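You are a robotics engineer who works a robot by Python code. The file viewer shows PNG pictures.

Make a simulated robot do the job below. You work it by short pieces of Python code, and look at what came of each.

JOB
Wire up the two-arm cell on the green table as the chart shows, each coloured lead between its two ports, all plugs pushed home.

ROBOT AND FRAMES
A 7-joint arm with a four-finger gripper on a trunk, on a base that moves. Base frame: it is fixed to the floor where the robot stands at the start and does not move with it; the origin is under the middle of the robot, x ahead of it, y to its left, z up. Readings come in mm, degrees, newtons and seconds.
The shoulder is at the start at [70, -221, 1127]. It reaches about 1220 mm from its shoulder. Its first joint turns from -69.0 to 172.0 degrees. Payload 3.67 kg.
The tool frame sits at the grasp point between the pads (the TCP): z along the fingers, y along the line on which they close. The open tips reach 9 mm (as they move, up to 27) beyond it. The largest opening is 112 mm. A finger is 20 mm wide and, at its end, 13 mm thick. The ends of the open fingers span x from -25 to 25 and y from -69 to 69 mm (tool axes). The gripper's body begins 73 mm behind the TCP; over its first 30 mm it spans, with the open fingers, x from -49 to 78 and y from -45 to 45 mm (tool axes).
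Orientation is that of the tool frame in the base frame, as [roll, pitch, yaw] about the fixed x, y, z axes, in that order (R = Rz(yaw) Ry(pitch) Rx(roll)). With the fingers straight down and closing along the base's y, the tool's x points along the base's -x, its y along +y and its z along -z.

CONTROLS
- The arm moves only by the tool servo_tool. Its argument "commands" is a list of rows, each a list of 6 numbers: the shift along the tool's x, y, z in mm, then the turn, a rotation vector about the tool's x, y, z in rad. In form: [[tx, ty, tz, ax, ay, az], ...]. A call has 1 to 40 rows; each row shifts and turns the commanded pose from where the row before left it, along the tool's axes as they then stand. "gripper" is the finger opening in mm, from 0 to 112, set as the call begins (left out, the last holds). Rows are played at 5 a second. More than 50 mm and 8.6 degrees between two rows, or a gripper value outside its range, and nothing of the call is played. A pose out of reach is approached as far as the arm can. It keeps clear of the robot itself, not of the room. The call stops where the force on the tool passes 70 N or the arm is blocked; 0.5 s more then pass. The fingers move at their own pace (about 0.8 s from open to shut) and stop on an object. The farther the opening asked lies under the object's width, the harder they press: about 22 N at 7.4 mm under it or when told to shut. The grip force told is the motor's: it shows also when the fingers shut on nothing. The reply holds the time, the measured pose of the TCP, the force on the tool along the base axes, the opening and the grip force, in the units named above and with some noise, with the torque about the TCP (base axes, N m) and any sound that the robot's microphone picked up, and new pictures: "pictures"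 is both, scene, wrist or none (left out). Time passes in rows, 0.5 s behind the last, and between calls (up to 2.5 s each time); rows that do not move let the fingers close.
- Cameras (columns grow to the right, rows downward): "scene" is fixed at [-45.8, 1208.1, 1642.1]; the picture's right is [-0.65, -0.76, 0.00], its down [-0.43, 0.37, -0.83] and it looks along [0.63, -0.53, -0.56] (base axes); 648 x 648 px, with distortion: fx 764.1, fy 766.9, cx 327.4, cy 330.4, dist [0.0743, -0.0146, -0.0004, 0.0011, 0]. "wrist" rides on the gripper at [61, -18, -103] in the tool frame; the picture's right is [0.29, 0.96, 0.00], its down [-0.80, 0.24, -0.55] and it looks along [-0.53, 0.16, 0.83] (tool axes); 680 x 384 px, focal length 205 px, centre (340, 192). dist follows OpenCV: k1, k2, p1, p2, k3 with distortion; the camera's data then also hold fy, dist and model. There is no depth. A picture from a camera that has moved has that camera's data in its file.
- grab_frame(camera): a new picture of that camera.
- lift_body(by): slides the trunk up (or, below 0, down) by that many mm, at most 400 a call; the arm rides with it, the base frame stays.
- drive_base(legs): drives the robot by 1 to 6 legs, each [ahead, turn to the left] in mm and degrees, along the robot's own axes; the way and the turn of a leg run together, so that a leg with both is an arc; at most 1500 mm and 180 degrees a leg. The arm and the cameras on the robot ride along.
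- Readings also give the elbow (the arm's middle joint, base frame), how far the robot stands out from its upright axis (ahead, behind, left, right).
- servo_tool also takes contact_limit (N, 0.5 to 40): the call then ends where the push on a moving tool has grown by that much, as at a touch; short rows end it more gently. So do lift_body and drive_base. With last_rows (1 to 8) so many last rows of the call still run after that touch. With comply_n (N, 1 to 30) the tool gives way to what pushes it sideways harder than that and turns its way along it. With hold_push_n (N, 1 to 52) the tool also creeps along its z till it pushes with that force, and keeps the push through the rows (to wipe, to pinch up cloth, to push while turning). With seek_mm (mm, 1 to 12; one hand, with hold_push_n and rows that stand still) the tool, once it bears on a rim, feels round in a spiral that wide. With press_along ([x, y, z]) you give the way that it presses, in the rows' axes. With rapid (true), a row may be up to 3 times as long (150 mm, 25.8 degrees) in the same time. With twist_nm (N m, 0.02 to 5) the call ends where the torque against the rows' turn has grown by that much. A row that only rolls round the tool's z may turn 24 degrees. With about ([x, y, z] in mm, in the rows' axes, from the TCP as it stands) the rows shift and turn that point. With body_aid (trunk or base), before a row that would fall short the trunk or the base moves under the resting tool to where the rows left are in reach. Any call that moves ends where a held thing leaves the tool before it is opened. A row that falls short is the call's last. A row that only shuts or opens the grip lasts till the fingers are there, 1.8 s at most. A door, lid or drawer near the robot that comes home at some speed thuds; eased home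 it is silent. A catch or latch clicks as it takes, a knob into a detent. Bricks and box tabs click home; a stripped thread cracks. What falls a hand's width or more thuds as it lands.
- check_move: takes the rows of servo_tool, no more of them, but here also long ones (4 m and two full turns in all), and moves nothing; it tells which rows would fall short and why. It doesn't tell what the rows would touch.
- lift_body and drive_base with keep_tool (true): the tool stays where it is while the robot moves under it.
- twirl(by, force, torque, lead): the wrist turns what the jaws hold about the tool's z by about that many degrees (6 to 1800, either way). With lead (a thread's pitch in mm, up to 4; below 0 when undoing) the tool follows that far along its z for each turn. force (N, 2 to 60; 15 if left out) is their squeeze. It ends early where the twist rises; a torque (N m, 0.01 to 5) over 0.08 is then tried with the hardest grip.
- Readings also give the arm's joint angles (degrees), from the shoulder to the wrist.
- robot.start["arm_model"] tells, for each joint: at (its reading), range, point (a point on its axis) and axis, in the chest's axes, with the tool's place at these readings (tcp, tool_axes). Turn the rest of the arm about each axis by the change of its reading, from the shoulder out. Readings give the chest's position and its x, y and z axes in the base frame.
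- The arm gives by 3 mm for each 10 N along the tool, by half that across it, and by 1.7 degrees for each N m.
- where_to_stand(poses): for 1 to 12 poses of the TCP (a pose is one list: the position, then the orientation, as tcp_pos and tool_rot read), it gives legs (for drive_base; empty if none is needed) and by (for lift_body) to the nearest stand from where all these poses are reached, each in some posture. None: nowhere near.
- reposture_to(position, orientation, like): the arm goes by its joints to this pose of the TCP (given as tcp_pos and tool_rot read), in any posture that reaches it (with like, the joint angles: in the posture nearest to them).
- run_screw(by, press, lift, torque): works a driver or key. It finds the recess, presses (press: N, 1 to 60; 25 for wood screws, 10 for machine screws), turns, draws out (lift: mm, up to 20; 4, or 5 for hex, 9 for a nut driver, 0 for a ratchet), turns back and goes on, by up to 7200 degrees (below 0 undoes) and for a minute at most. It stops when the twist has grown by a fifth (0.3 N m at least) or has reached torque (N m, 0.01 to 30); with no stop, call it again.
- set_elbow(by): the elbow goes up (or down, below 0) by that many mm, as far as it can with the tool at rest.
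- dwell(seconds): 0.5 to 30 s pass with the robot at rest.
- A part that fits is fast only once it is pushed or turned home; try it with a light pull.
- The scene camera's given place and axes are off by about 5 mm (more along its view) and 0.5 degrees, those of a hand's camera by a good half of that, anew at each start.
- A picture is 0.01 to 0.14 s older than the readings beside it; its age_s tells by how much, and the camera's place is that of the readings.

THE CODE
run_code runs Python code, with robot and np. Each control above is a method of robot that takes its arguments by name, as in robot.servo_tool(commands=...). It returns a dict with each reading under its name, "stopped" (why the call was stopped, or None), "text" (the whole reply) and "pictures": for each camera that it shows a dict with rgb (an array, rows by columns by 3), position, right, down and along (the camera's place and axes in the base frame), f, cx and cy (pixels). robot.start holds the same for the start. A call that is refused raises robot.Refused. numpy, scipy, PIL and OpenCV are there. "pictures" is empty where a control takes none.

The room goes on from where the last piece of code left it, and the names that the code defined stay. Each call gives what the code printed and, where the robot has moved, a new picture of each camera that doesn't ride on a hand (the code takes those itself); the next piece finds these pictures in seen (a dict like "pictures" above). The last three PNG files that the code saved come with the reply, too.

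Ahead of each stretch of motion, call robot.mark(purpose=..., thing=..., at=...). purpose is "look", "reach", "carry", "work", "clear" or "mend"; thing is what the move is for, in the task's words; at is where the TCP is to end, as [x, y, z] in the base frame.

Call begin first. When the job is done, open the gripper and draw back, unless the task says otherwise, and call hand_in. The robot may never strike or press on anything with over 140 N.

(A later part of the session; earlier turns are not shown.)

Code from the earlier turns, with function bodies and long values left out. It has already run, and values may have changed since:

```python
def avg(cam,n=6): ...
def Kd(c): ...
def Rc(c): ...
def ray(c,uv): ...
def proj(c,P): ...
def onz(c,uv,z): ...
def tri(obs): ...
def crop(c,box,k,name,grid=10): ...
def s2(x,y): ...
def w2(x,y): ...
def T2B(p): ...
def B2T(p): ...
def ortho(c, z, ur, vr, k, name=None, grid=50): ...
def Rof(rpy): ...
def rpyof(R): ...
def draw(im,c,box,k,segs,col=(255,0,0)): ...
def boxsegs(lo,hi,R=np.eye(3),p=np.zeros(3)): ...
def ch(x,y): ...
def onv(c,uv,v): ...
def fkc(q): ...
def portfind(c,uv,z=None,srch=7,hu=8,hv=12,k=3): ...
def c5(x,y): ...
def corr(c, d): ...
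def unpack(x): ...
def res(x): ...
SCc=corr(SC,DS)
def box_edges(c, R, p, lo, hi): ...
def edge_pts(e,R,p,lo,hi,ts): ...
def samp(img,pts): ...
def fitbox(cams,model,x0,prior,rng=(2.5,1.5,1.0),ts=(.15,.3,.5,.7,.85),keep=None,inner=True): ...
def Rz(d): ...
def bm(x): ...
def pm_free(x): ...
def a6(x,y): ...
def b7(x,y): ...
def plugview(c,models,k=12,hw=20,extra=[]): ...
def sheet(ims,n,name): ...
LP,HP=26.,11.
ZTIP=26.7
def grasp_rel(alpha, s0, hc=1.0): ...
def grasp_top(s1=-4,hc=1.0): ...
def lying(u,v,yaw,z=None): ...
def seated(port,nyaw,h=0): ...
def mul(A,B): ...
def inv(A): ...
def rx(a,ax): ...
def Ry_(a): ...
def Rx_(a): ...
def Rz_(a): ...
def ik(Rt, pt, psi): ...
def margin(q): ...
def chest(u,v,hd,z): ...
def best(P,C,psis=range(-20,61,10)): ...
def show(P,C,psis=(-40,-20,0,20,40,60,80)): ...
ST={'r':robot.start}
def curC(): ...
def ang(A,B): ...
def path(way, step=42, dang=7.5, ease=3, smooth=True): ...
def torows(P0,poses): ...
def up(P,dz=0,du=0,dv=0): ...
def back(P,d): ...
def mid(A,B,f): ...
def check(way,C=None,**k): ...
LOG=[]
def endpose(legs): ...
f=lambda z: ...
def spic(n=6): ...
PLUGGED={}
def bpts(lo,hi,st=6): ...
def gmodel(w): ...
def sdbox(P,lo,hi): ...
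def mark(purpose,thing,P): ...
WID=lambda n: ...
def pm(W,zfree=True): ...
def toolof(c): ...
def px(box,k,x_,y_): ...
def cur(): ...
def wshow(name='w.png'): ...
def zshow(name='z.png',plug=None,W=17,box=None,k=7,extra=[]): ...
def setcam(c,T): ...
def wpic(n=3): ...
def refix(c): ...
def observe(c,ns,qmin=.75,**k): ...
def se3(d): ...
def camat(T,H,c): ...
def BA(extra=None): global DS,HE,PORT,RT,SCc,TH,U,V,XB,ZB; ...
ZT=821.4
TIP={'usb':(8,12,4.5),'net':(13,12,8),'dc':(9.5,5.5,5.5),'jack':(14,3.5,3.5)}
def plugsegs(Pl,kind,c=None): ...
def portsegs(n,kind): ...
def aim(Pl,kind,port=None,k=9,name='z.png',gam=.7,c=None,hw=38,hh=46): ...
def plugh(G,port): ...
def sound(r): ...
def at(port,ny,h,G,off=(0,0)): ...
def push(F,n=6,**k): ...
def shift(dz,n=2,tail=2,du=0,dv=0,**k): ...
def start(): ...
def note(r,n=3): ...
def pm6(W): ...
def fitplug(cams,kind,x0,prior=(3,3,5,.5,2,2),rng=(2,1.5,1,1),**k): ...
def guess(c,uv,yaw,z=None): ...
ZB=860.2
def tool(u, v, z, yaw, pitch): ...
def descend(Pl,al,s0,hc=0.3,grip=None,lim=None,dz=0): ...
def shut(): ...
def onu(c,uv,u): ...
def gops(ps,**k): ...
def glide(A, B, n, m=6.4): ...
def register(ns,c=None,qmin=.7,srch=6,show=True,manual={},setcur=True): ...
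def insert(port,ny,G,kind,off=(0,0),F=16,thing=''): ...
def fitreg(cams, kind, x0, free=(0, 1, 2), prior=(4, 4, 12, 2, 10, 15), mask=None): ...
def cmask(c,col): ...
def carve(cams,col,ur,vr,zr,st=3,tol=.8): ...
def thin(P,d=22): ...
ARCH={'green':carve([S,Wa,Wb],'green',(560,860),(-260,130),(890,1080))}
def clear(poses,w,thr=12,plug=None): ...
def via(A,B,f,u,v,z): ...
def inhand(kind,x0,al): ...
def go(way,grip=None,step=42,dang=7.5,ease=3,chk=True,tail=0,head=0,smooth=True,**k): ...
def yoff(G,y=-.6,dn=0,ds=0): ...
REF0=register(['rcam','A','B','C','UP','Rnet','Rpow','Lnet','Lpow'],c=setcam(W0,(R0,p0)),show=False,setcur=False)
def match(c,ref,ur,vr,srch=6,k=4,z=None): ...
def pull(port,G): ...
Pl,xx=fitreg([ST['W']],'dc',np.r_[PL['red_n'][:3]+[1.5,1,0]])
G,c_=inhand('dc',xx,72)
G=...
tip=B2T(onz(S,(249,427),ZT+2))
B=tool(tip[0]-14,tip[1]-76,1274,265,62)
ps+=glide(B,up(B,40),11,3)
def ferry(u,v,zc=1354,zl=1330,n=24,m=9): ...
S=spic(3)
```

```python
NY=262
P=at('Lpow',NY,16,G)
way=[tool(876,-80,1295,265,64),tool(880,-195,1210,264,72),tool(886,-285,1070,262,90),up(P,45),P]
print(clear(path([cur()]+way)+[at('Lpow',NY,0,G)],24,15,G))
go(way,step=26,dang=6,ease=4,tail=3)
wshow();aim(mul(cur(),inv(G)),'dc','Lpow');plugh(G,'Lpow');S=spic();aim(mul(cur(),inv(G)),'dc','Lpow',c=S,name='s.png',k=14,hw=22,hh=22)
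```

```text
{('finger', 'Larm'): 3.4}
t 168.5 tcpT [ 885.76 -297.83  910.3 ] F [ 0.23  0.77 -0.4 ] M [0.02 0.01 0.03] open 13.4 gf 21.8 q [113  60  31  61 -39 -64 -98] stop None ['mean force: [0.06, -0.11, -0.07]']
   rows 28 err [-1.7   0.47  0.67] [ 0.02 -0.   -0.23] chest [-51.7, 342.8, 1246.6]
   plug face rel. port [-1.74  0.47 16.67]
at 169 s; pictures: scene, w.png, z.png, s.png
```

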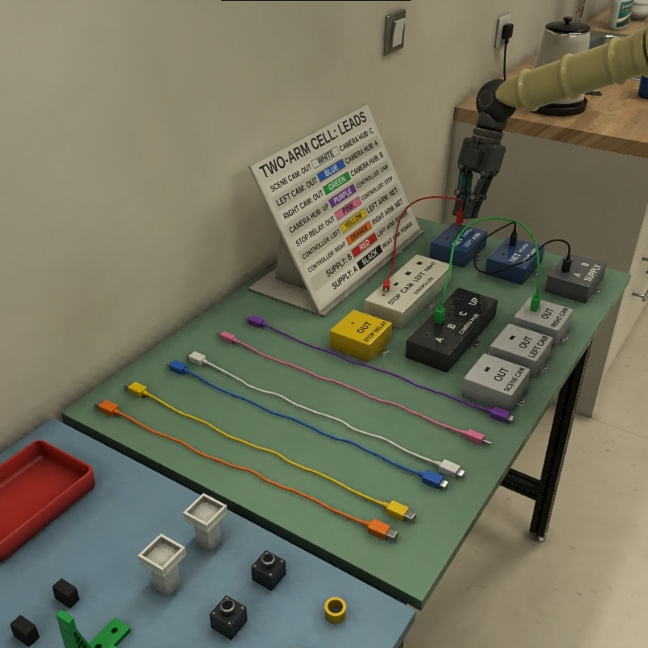

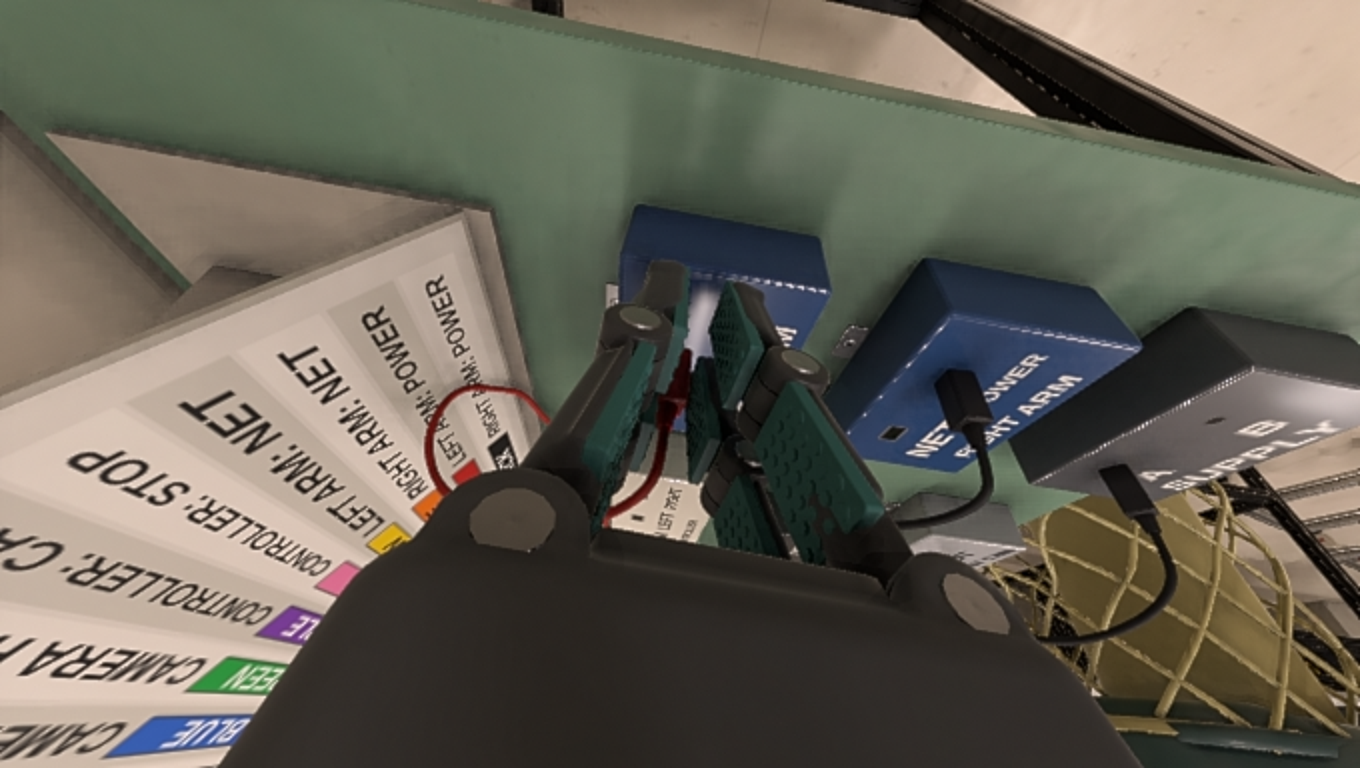

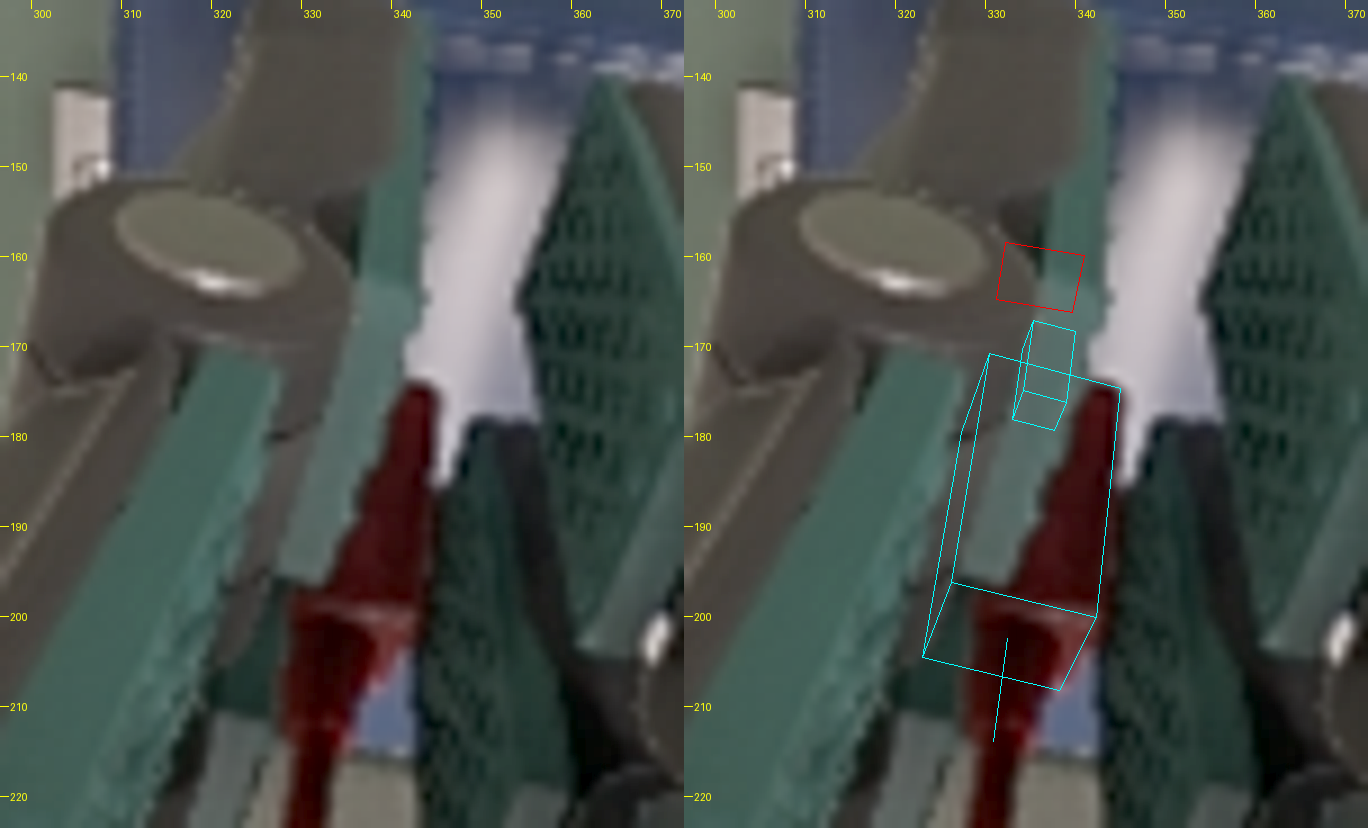

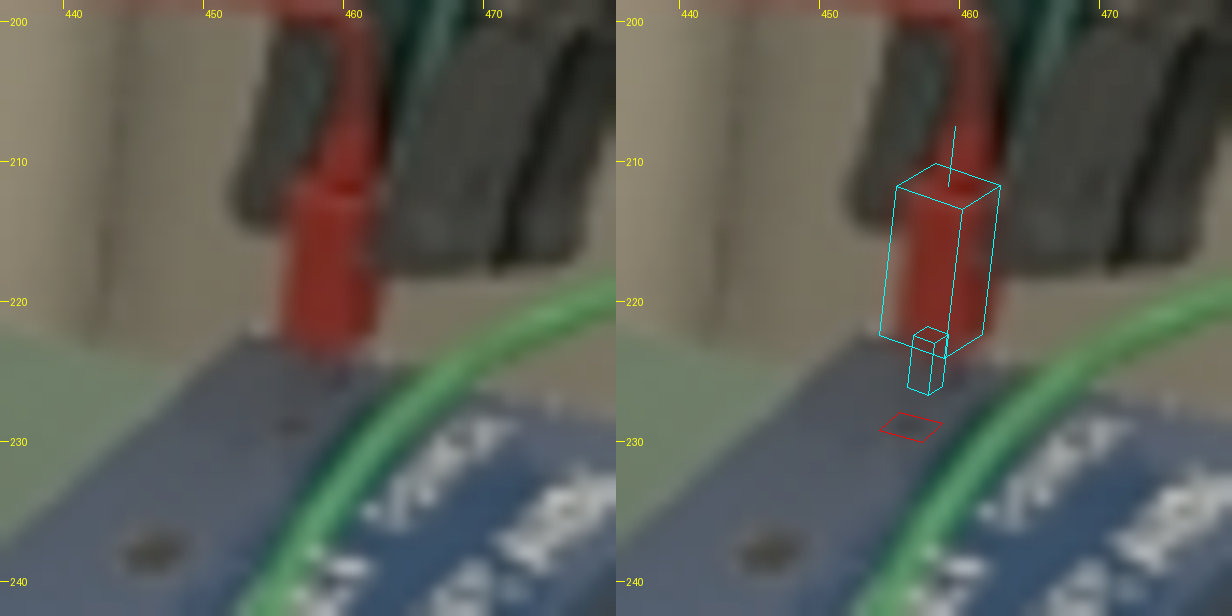

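```python
register(['Rnet','supB','right','left'],srch=5);plugh(G,'Lpow');aim(mul(cur(),inv(G)),'dc','Lpow',c=S,name='s.png',k=14,hw=22,hh=22)
```

```text
Rnet [1.32 1.63] 0.94 
   supB [1.33 2.11] 0.96 
   right [ 0.99 -4.51] 0.79 
   left [1.64 0.59] 0.99 
   correction [-0.73 -1.81  0.43  0.07 -0.02  0.14] res [ 0.1 -0.1 -0.  -0.  -0.4  1.2  0.2 -0.2]
   plug face rel. port [-2.52 -1.28 17.14]
at 169 s; pictures: reg.png, s.png
```

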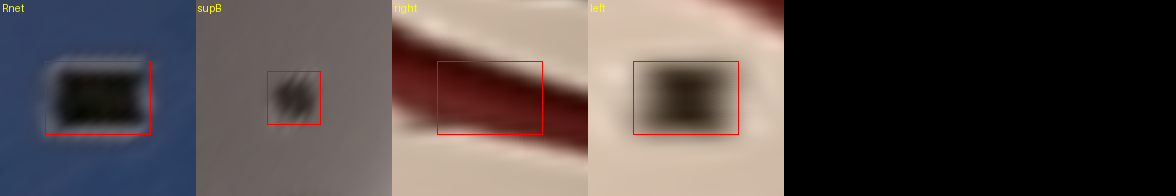

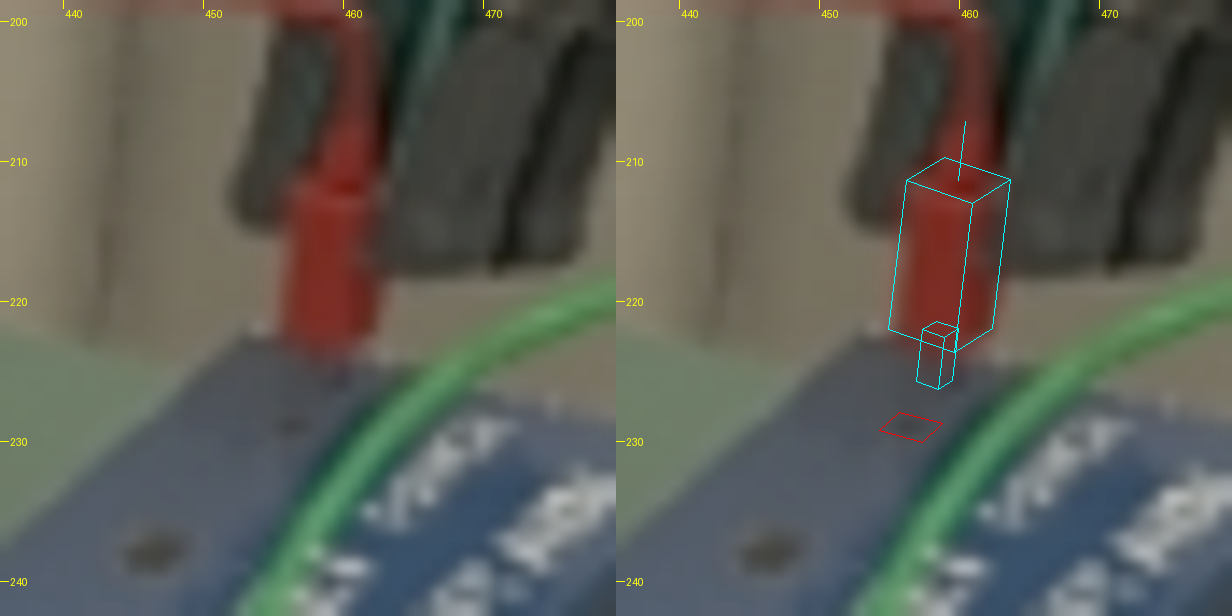

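```python
def insert(port,ny,G,kind,off=(0,0),F=17,thing='',seek=3):
    tl=TIP[kind][0]
    mark('work',thing,at(port,ny,1,G,off))
    go([at(port,ny,tl+3.5,G,off)],step=4,ease=0,tail=0)
    r=push(F,3,seek_mm=seek);d=plugh(G,port)
    ok='heard' in r['text'] and d[2]<2.6
    if ok:
        z=abs(cur()[0][2,2]);r=shift(1.6+.5*z,1,2);d2=plugh(G,port);ok=d2[2]-d[2]<1.5
    print('HOME' if ok else 'NOT HOME');return ok
ok=insert('Lpow',NY,G,'dc',(.2,0),thing='red lead into LEFT ARM POWER')
S=spic();aim(mul(cur(),inv(G)),'dc','Lpow',c=S,name='s.png',k=14,hw=22,hh=22)
```

```text
t 170.1 tcpT [ 889.38 -298.28  905.4 ] F [ 0.21 -0.69 -0.3 ] M [-0.03  0.02  0.02] open 13.4 gf 21.4 q [112  60  31  61 -38 -64 -97] stop None []
   rows 2 err [ 1.73  0.02 -0.73] [ 0.04 -0.    0.43] chest [-50.6, 339.3, 1248.0]
t 173.4 tcpT [ 889.33 -299.83  893.1 ] F [-1.51  1.6   0.1 ] M [0.04 0.05 0.05] open 13.4 gf 22.1 q [ 108   60   33   58  -35  -65 -101] stop stopped in row 3: it sank and bears again, or is held from two sides; the commanded pose is now the measured one ['mean force: [0.27, -1.48, 6.46]', 'the tool went since the first touch: [0.6, -1.4, -7.7]', 'heard: snap', 'stopped in row 3: it sank and bears again, or is held from two sides; the commanded pose is now the measured one']
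   plug face rel. port [ 1.77 -0.07  0.68]
t 174.1 tcpT [ 889.43 -299.86  893.1 ] F [-2.46  2.61 -0.3 ] M [0.06 0.02 0.04] open 13.4 gf 21.0 q [ 108   60   33   58  -35  -65 -101] stop None ['mean force: [-2.82, 1.61, 0.47]']
   plug face rel. port [ 1.91 -0.17  0.63]
HOME
at 174 s; pictures: scene, s.png
```

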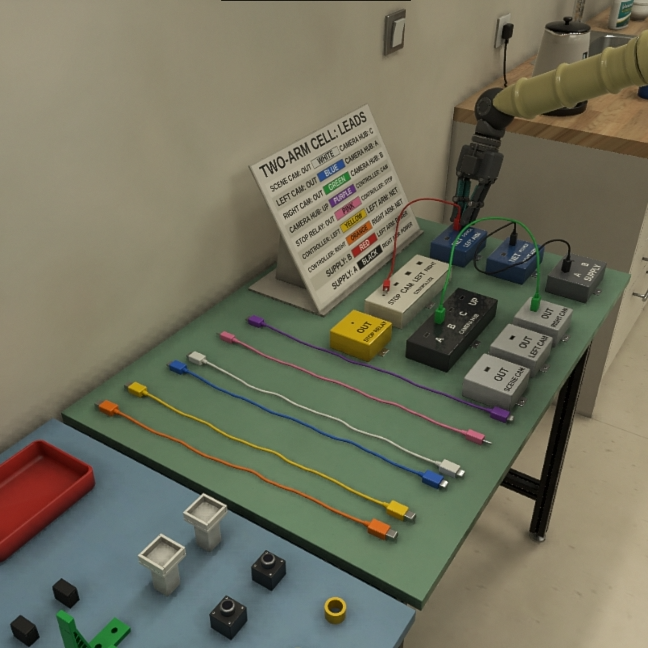

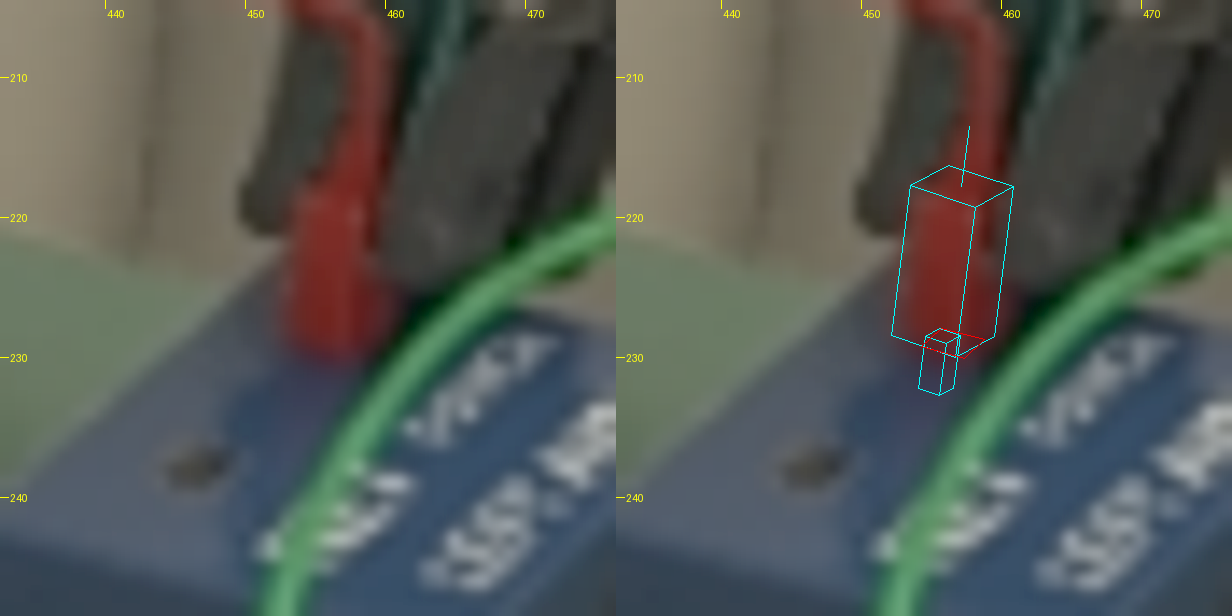

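```python
r=shift(1.6,1,2);d=plugh(G,'Lpow');PLUGGED['Lpow']='red'
A=cur();E=up(A,130,-15,-25);mark('clear','red lead',E)
go([up(A,35,-2,-12),E],grip=26,head=2,step=32)
wshow();S=spic();crop(S,(360,180,500,320),8,'s.png')
```

```text
t 174.8 tcpT [ 889.55 -299.79  893.2 ] F [-3.07  1.96 -2.7 ] M [-0.01  0.11  0.08] open 13.4 gf 21.6 q [ 109   59   33   58  -35  -65 -101] stop None ['mean force: [-3.62, 1.32, -2.22]']
   plug face rel. port [ 2.   -0.15  0.68]
t 178.1 tcpT [ 874.55 -325.69 1024.8 ] F [-0.4 -0.3  0.6] M [ 0.02 -0.02 -0.04] open 26.0 gf 0.0 q [125  63  30  62 -42 -74 -95] stop None []
   rows 9 err [-0.  -0.9  1.6] [ 0.23  0.1  -0.19] chest [-46.8, 335.1, 1248.2]
at 178 s; pictures: scene, w.png, s.png
```

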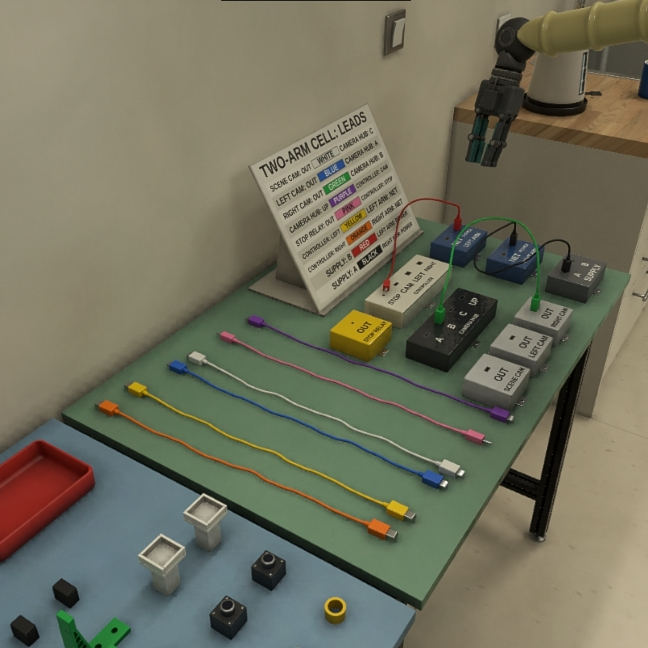

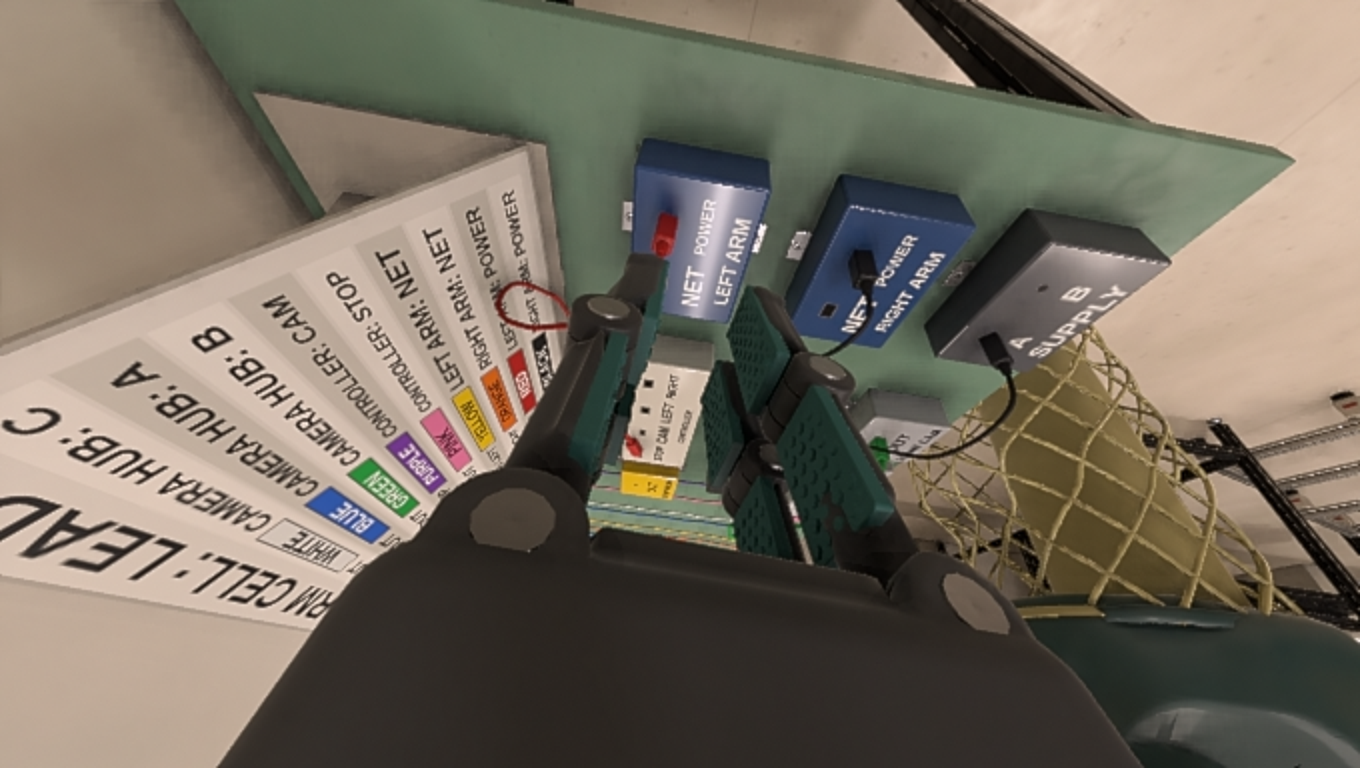

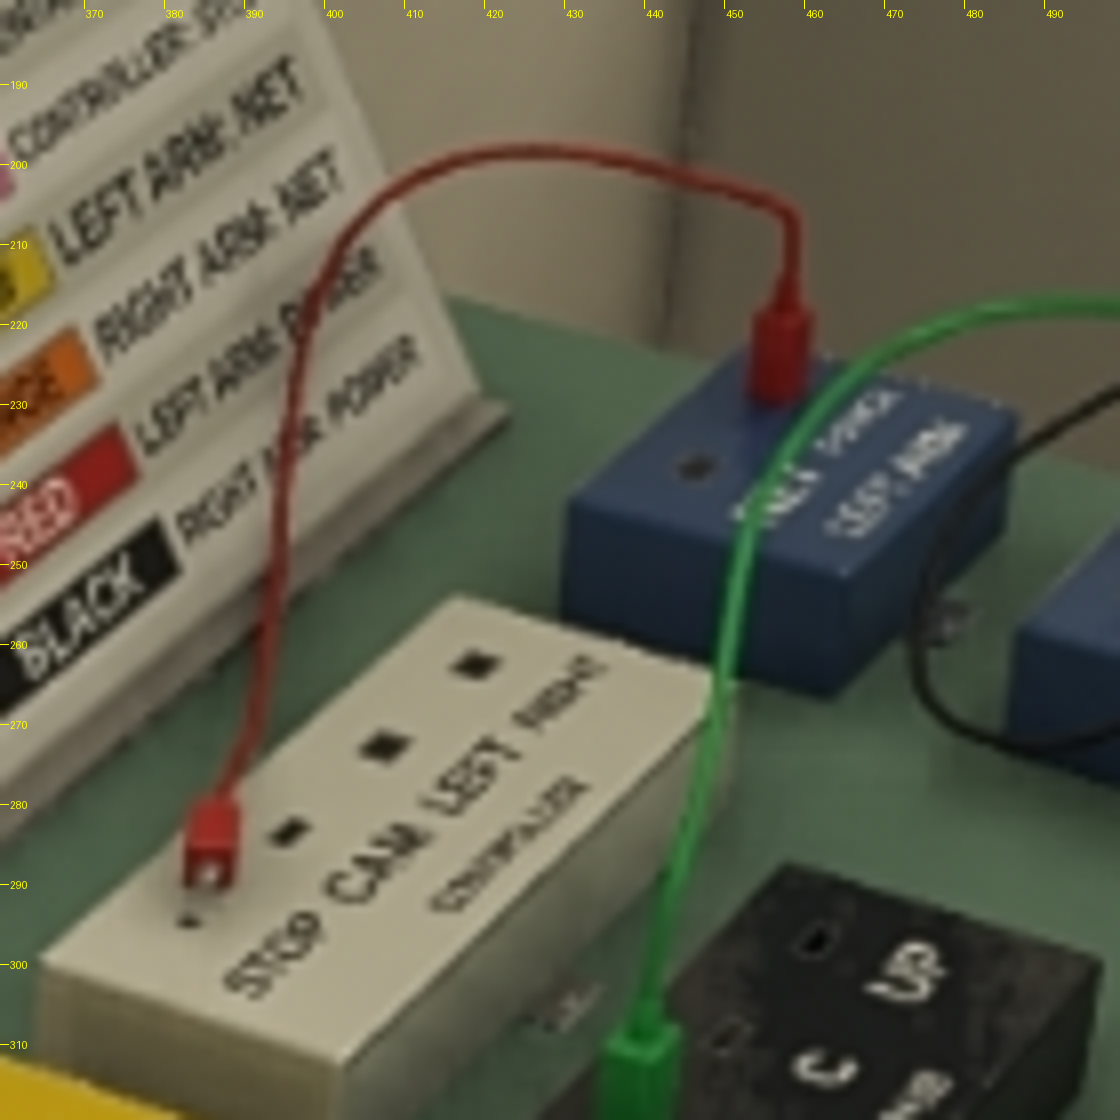

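```python
Wc=register(['Rnet','supB','right','left'],show=False,setcur=False)
P_,e=tri([(S,(386,285)),(Wc,(316.5,221))]);P_=B2T(P_);print(P_,e)
Pl,xx=fitreg([S,Wc],'dc',[P_[0]-7,P_[1]+10,120,P_[2]-5.5],free=(0,1,2,3,4))
aim(Pl,'dc',c=S,name='s.png',k=16,hw=18,hh=18);aim(Pl,'dc',c=Wc,k=16,hw=18,hh=18)
```

```text
Rnet [ 2.29 -1.24] 0.93 
   supB [ 2.63 -0.36] 0.94 
   right [ 1.72 -2.56] 0.87 
   left [ 1.96 -2.92] 0.98 
   correction [-1.33  0.08  0.98  0.09  0.04  0.14] res [ 0.   0.1  0.1 -0.1 -0.1  0.1 -0.   0.1]
[900.64  30.42 864.29] [array([0.2, 0.1]), array([-0.2,  0.1])]
   fit [894.34  45.58 112.02 862.69  -1.35   0.  ] 0.39
at 178 s; pictures: s.png, z.png
```

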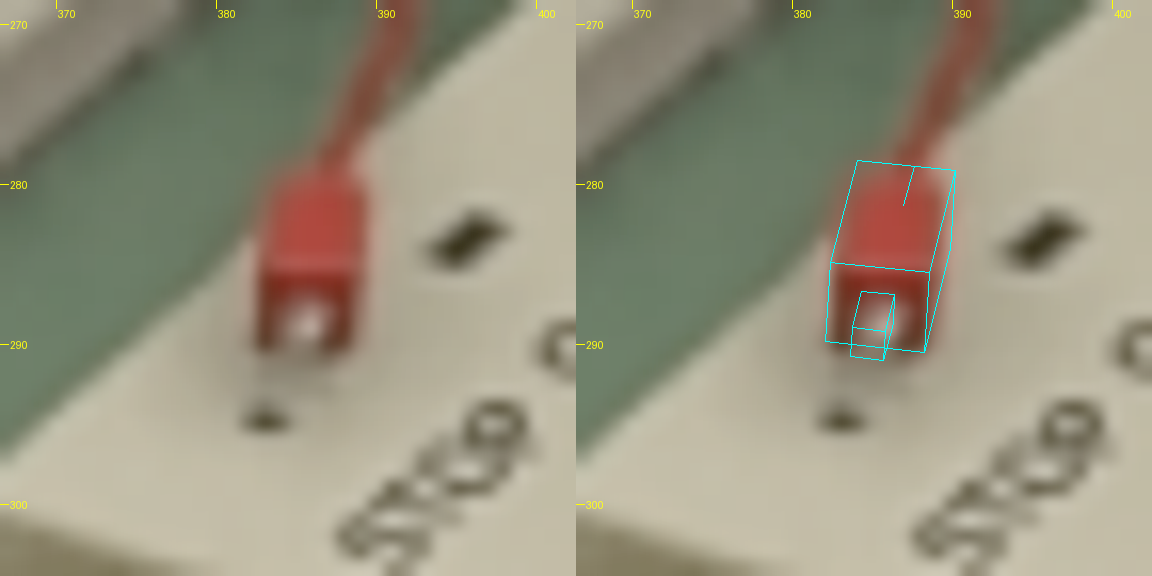

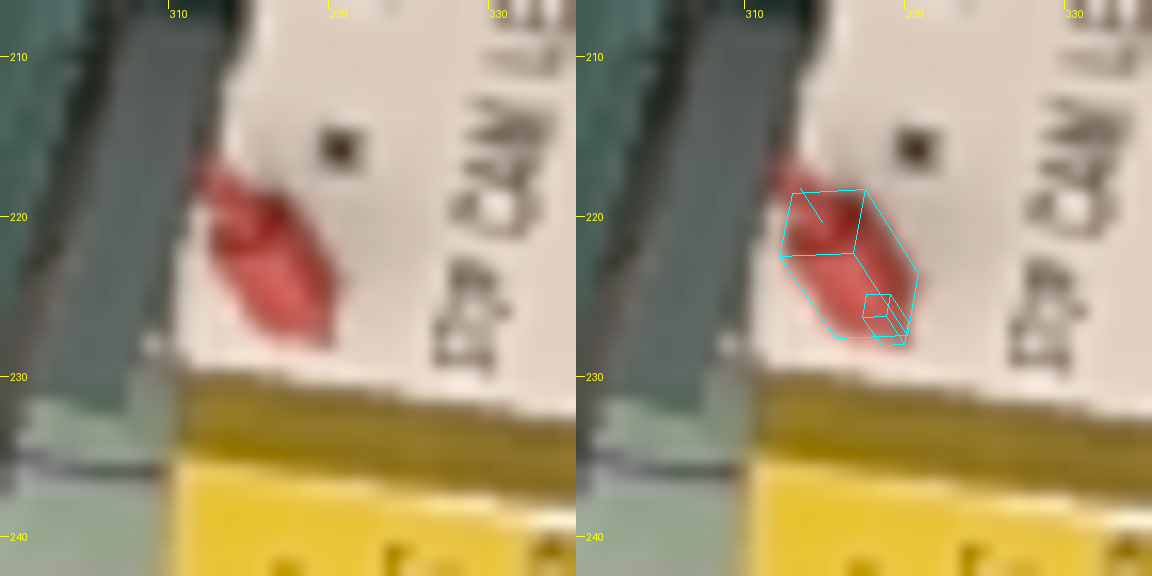

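```python
ARCH['red']=carve([S,Wc,[c for c in LOG if 'r' in c and c['r']['clock']==174.8][0]],'red',(860,1060),(-290,30),(865,1020),tol=1);print(thin(ARCH['red']).round())
ARCH['black']=np.array([p+(q-p)*t for L_ in[np.array([[632,-222,897],[640,-201,933],[663,-166,938],[672,-125,920],[710,-97,903],[766,-88,898],[789,-132,895],[778,-183,920],[767,-215,925],[763,-251,918],[762,-272,897.]])] for p,q in zip(L_,L_[1:]) for t in np.linspace(0,1,10)])
G=grasp_top(-4.5,.6);Pl=lying(895,44,113,ZB);P=mul(Pl,G);pre=up(P,45)
way=[via(cur(),pre,.5,880,-150,1050),up(pre,65,0,-15),pre]
print(clear(path([cur()]+way)+[P],26,15))
for ny in(140,150,160):
    E=at('supB',ny,15,G)
    way2=[up(P,70),via(P,E,.05,880,-90,1070),via(P,E,.2,810,-280,1080),via(P,E,.65,685,-310,1020),up(E,45,0,-6),E,at('supB',ny,-5,G)]
    print(ny,clear(path([P]+way2[:-1])[4:]+[at('supB',ny,0,G)],20,15,G));print(check(way+[P]+way2,step=60,dang=12)[1]['text'])
```

```text
[[ 890. -270.  887.]
 [ 889. -256.  874.]
 [ 896. -287.  904.]
 [1004. -211.  890.]
 [1015. -117.  867.]]
{('finger', 'ctl'): 0.6}
140 {('finger', 'plug supA'): 4.5, ('link', 'plug supA'): -2.4, ('body', 'sup'): -0.5, ('finger', 'sup'): 4.5, ('link', 'sup'): 3.5, ('link', 'arch black'): 7.3}
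every row is in reach
150 {('finger', 'plug supA'): 9.5, ('link', 'plug supA'): 5.1, ('body', 'sup'): 3.0, ('finger', 'sup'): 4.5, ('link', 'sup'): 3.5, ('link', 'arch black'): 13.3}
every row is in reach
160 {('link', 'plug supA'): 12.3, ('finger', 'plug supA'): 13.5, ('finger', 'sup'): 4.5, ('link', 'sup'): 3.5}
every row is in reach
at 178 s; pictures: scene
```

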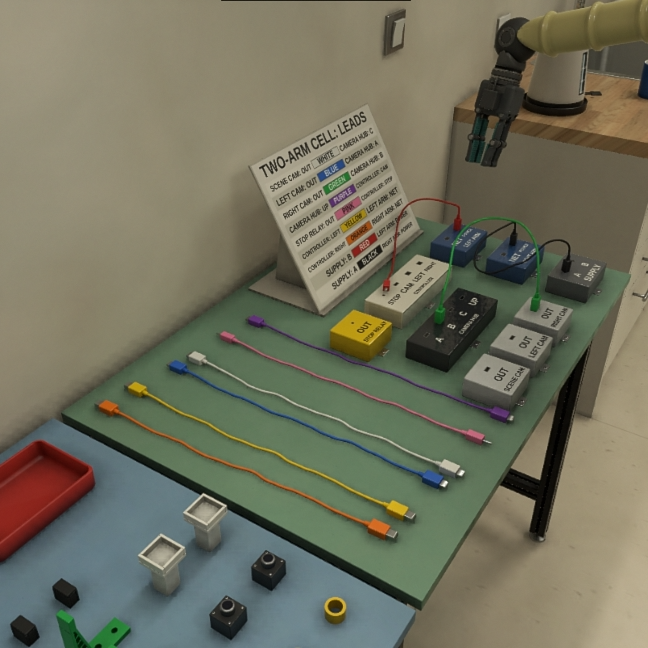

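```python
mark('reach','red lead, second plug',P)
go(way,grip=26,tail=2)
Pl,xx=fitreg([ST['W']],'dc',[895.5,44,113,ZB]);aim(Pl,'dc',k=7)
```

```text
t 181.9 tcpT [906.46  17.13 931.7 ] F [0.66 0.12 0.4 ] M [-0.02  0.02  0.01] open 26.0 gf 0.0 q [120  40  29  86 -59 -54 -84] stop None ['mean force: [0.02, 0.28, -0.1]']
   rows 14 err [-0.07  0.29 -0.8 ] [ 0.3  -0.1  -0.04] chest [-52.3, 345.7, 1246.9]
   fit [893.73  47.31 115.14 860.2    0.     0.  ] 0.37
at 182 s; pictures: scene, z.png
```

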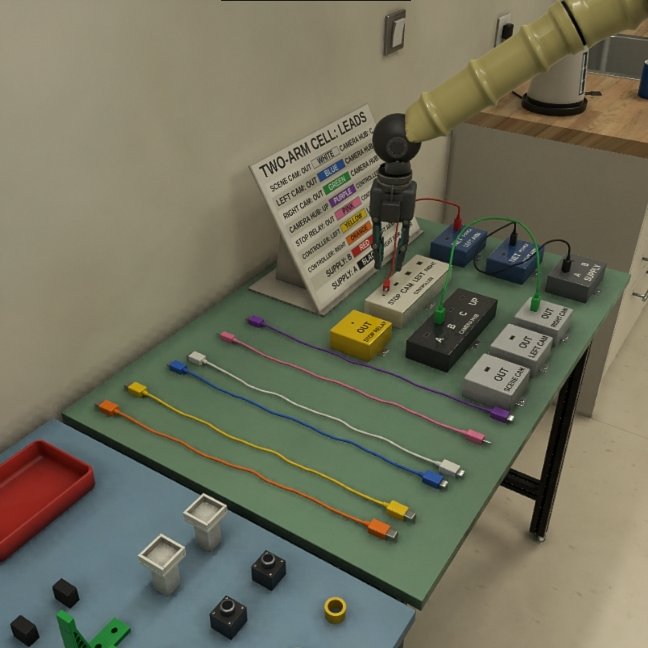

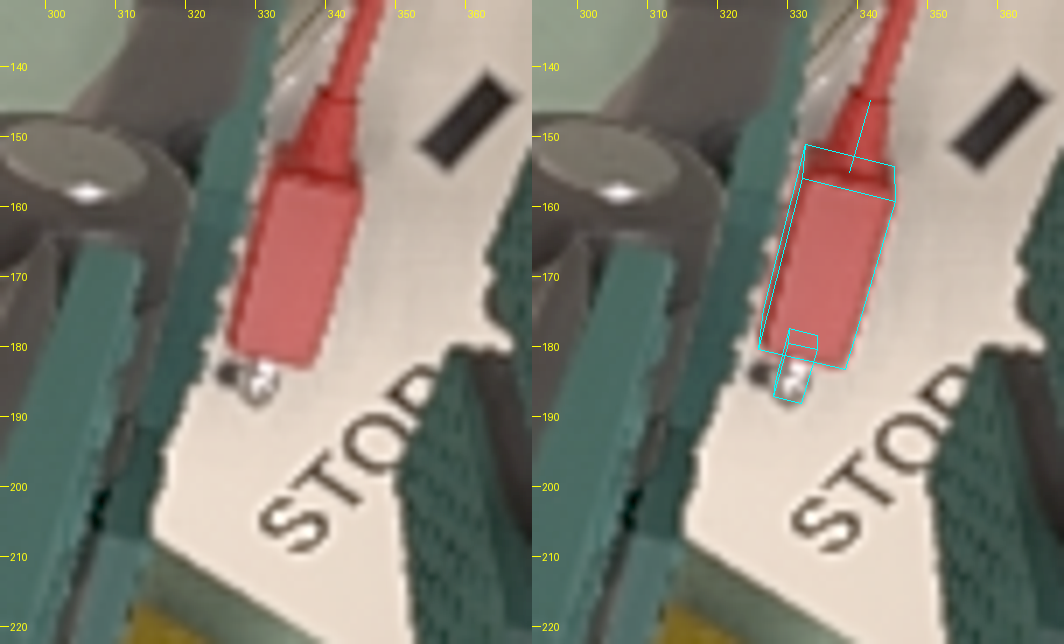

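```python
Wc2=register(['cam','left','right','relay'],show=False,setcur=False)
S=spic(8)
Pl,xx=fitreg([S,Wc2,Wc],'dc',[894,46,114,862,-5,0],free=(0,1,2,3,4))
Plb,xb=fitplug([S,Wc2],'dc',xx,(2,2,3,2,8,3),rng=(1,1))
aim(Pl,'dc',c=S,name='s.png',k=16,hw=18,hh=18);aim(Pl,'dc',c=Wc2,k=12,hw=26,hh=34)
```

```text
cam [ 1.27 -0.28] 0.97 
   left [ 1.21 -0.1 ] 0.99 
   right [1.15 0.08] 0.98 
   relay [3.93 2.84] 0.3 dropped
   correction [-1.07  0.13  0.47 -0.01  0.    0.04] res [-0.   0.1 -0.   0.   0.  -0.1]
   fit [893.4   46.45 114.81 863.71  -5.38   0.  ] 0.4
   fit [892.95  46.85 115.09 862.91  -3.54  -2.72] 87 0.19
at 182 s; pictures: s.png, z.png
```

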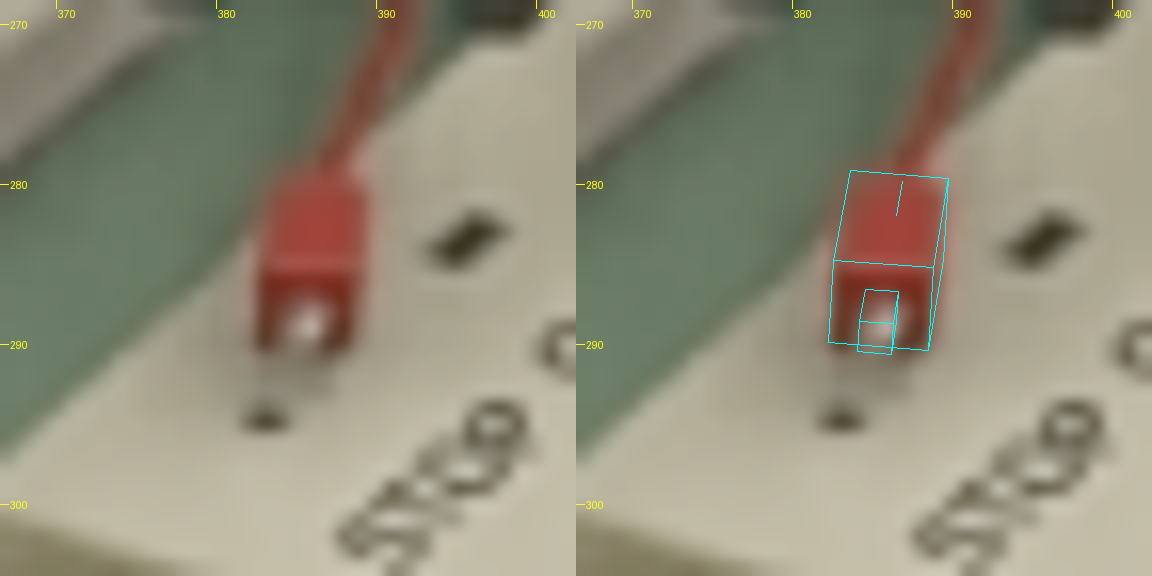

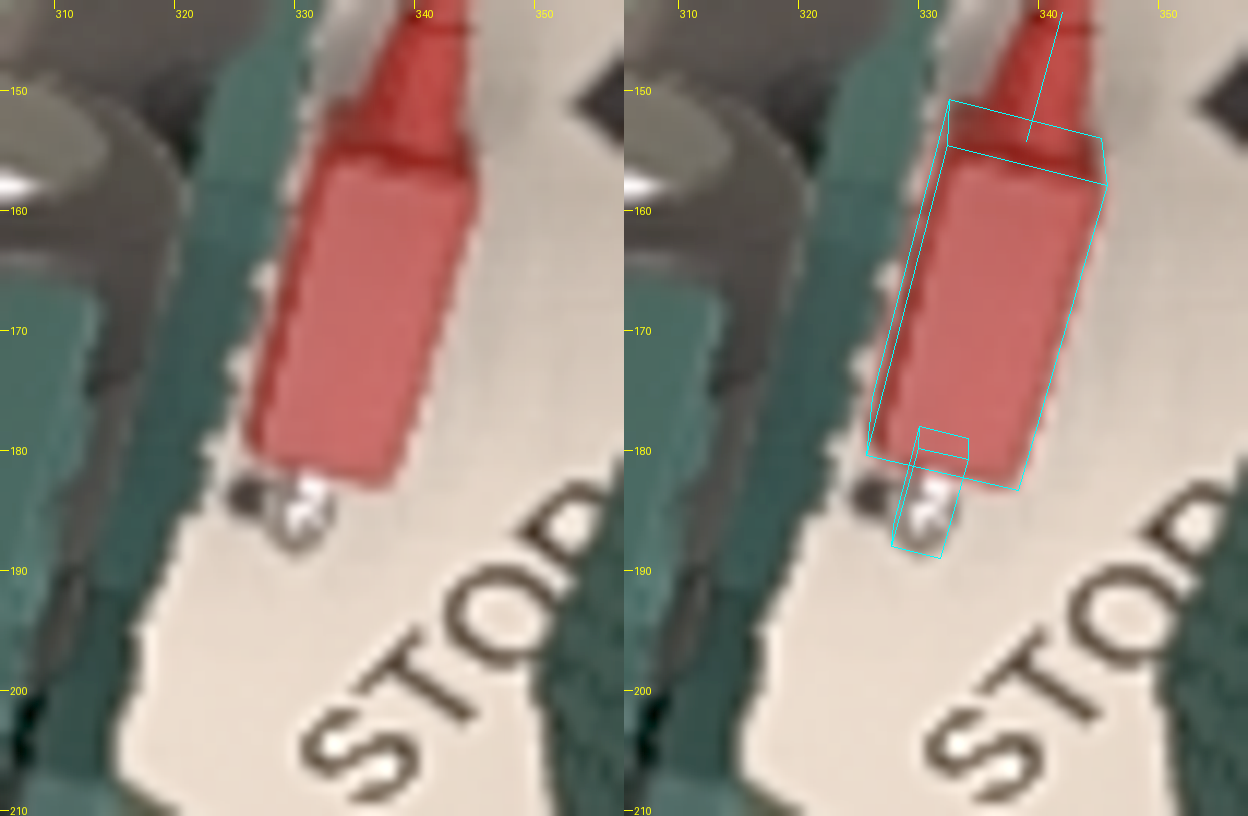

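```python
ST['W']=Wc2;ST['cmd']=None
x6=np.array([893.3,46.5,115,863.2,-6,0]);Pl=pm6(12)(x6)[:2]
G=grasp_top(-4.5,3.5);P=mul(Pl,G);print(clear([P],26))
go([up(P,16),P],step=13,tail=2)
Pl2,xx=fitreg([ST['W']],'dc',x6);Gm=mul(inv(Pl2),cur());c_=Gm[1]+Gm[0]@[-25,0,ZTIP];print(c_)
aim(Pl2,'dc',k=7,name='z0.png')
if abs(c_[1])<3.5 and -7<c_[0]<-2.5 and c_[2]<-.5:
    G=yoff(grasp_top(c_[0],c_[2]+HP/2));shut();aim(mul(cur(),inv(G)),'dc',k=7)
```

```text
{('finger', 'ctl'): 0.8}
t 183.7 tcpT [907.89  16.7  890.9 ] F [ 0.1  -0.03 -0.4 ] M [ 0.02  0.01 -0.01] open 26.0 gf 0.0 q [114  41  32  82 -54 -54 -92] stop None ['mean force: [0.01, -0.13, -0.34]']
   rows 8 err [ 1.1  -0.87  0.72] [-0.48  0.2   0.15] chest [-52.4, 345.6, 1246.9]
   fit [893.24  47.1  115.05 863.2   -6.     0.  ] 0.39
[-6.33 -0.27 -1.18]
t 184.5 tcpT [907.72  17.17 890.4 ] F [-0.27  0.5   0.3 ] M [ 0.    0.01 -0.04] open 13.3 gf 22.3 q [114  41  32  82 -54 -54 -92] stop None ['mean force: [-0.23, -0.18, -0.02]']
at 185 s; pictures: scene, z0.png, z.png
```

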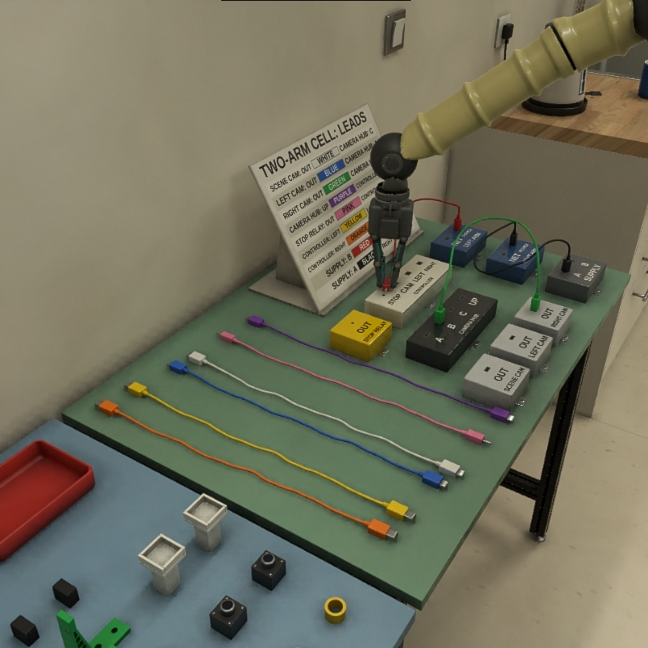

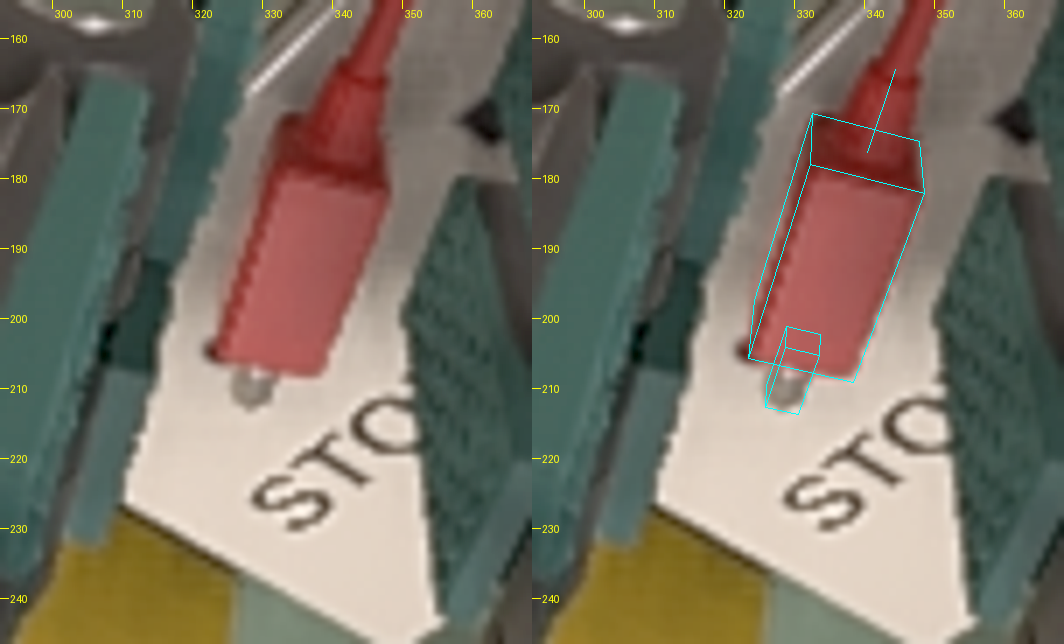

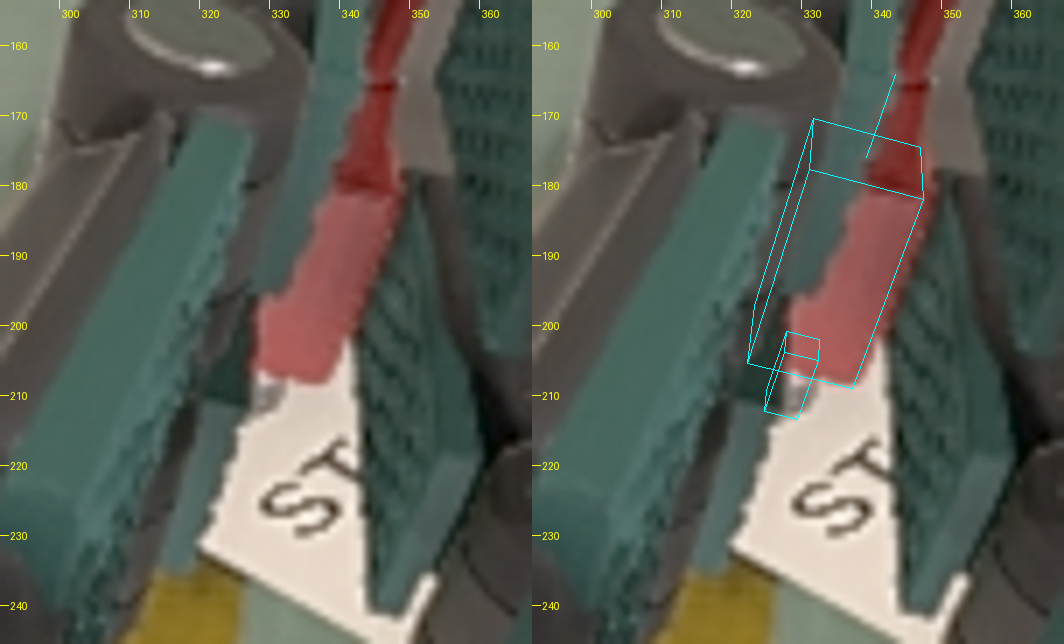

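```python
Wq=[c for c in LOG if 'r' in c and c['r']['clock']==126.7][0]
P_,e=tri([(SCc,(454.5,108)),(Wq,(400,95.5))]);print(B2T(P_),e)
print(B2T(onz(Wq,(572,172),P_[2])),B2T(onz(SCc,(647,145),P_[2])),B2T(onz(SCc,(556,105),P_[2])))
NY=158;P=cur();E=at('supB',NY,15,G)
way2=[up(P,70),via(P,E,.03,890,-110,1110),via(P,E,.1,850,-360,1170),via(P,E,.35,690,-480,1100),via(P,E,.8,590,-400,985),up(E,40,-2,-20),E]
ps=path([P]+way2,40,7);print(len(ps),clear(ps[4:],13,15,G));print(robot.check_move(commands=torows(start(),ps+[at('supB',NY,-5,G)]))['text'])
print([int(np.linalg.norm(B2T(mul(p,inv(G))[1])-[892,-272,886])) for p in ps])
```

```text
[1190.75 -883.83  905.91] [array([ 0.2, -0.2]), array([-0.1,  0.1])]
[ 584.49 -879.47  905.91] [ 651.97 -878.39  905.91] [  953.78 -1062.73   905.91]
33 {}
every row is in reach
[319, 320, 325, 321, 312, 301, 289, 278, 266, 257, 252, 251, 254, 261, 270, 279, 289, 301, 315, 329, 333, 333, 332, 332, 330, 328, 324, 313, 293, 275, 262, 260, 259]
at 185 s; pictures: scene
```

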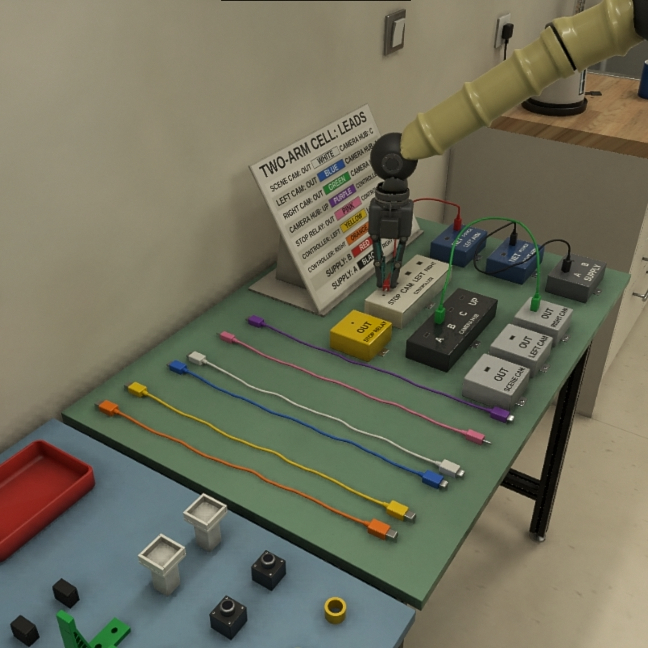

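```python
mark('carry','red lead to SUPPLY B',at('supB',NY,1,G))
go(way2,step=40,dang=7,tail=3)
wshow();aim(mul(cur(),inv(G)),'dc','supB',gam=.55);plugh(G,'supB')
sheet([ortho(ST['W'],ZB,(585,645),(-300,-240),10,None,10),ortho(REF0,ZB,(585,645),(-300,-240),10,None,10)],2,'a.png')
```

```text
t 193.2 tcpT [ 608.18 -264.03  905.8 ] F [-0.44 -0.08 -0.8 ] M [-0.03  0.02 -0.01] open 13.3 gf 22.1 q [ 101   22  -33  124   -1  113 -152] stop None ['mean force: [0.0, -0.36, 0.06]']
   rows 36 err [-0.27 -1.13 -0.73] [-0.25  0.   -0.  ] chest [-52.2, 345.9, 1246.4]
   plug face rel. port [-0.31 -1.24 14.27]
at 193 s; pictures: scene, w.png, z.png, a.png
```

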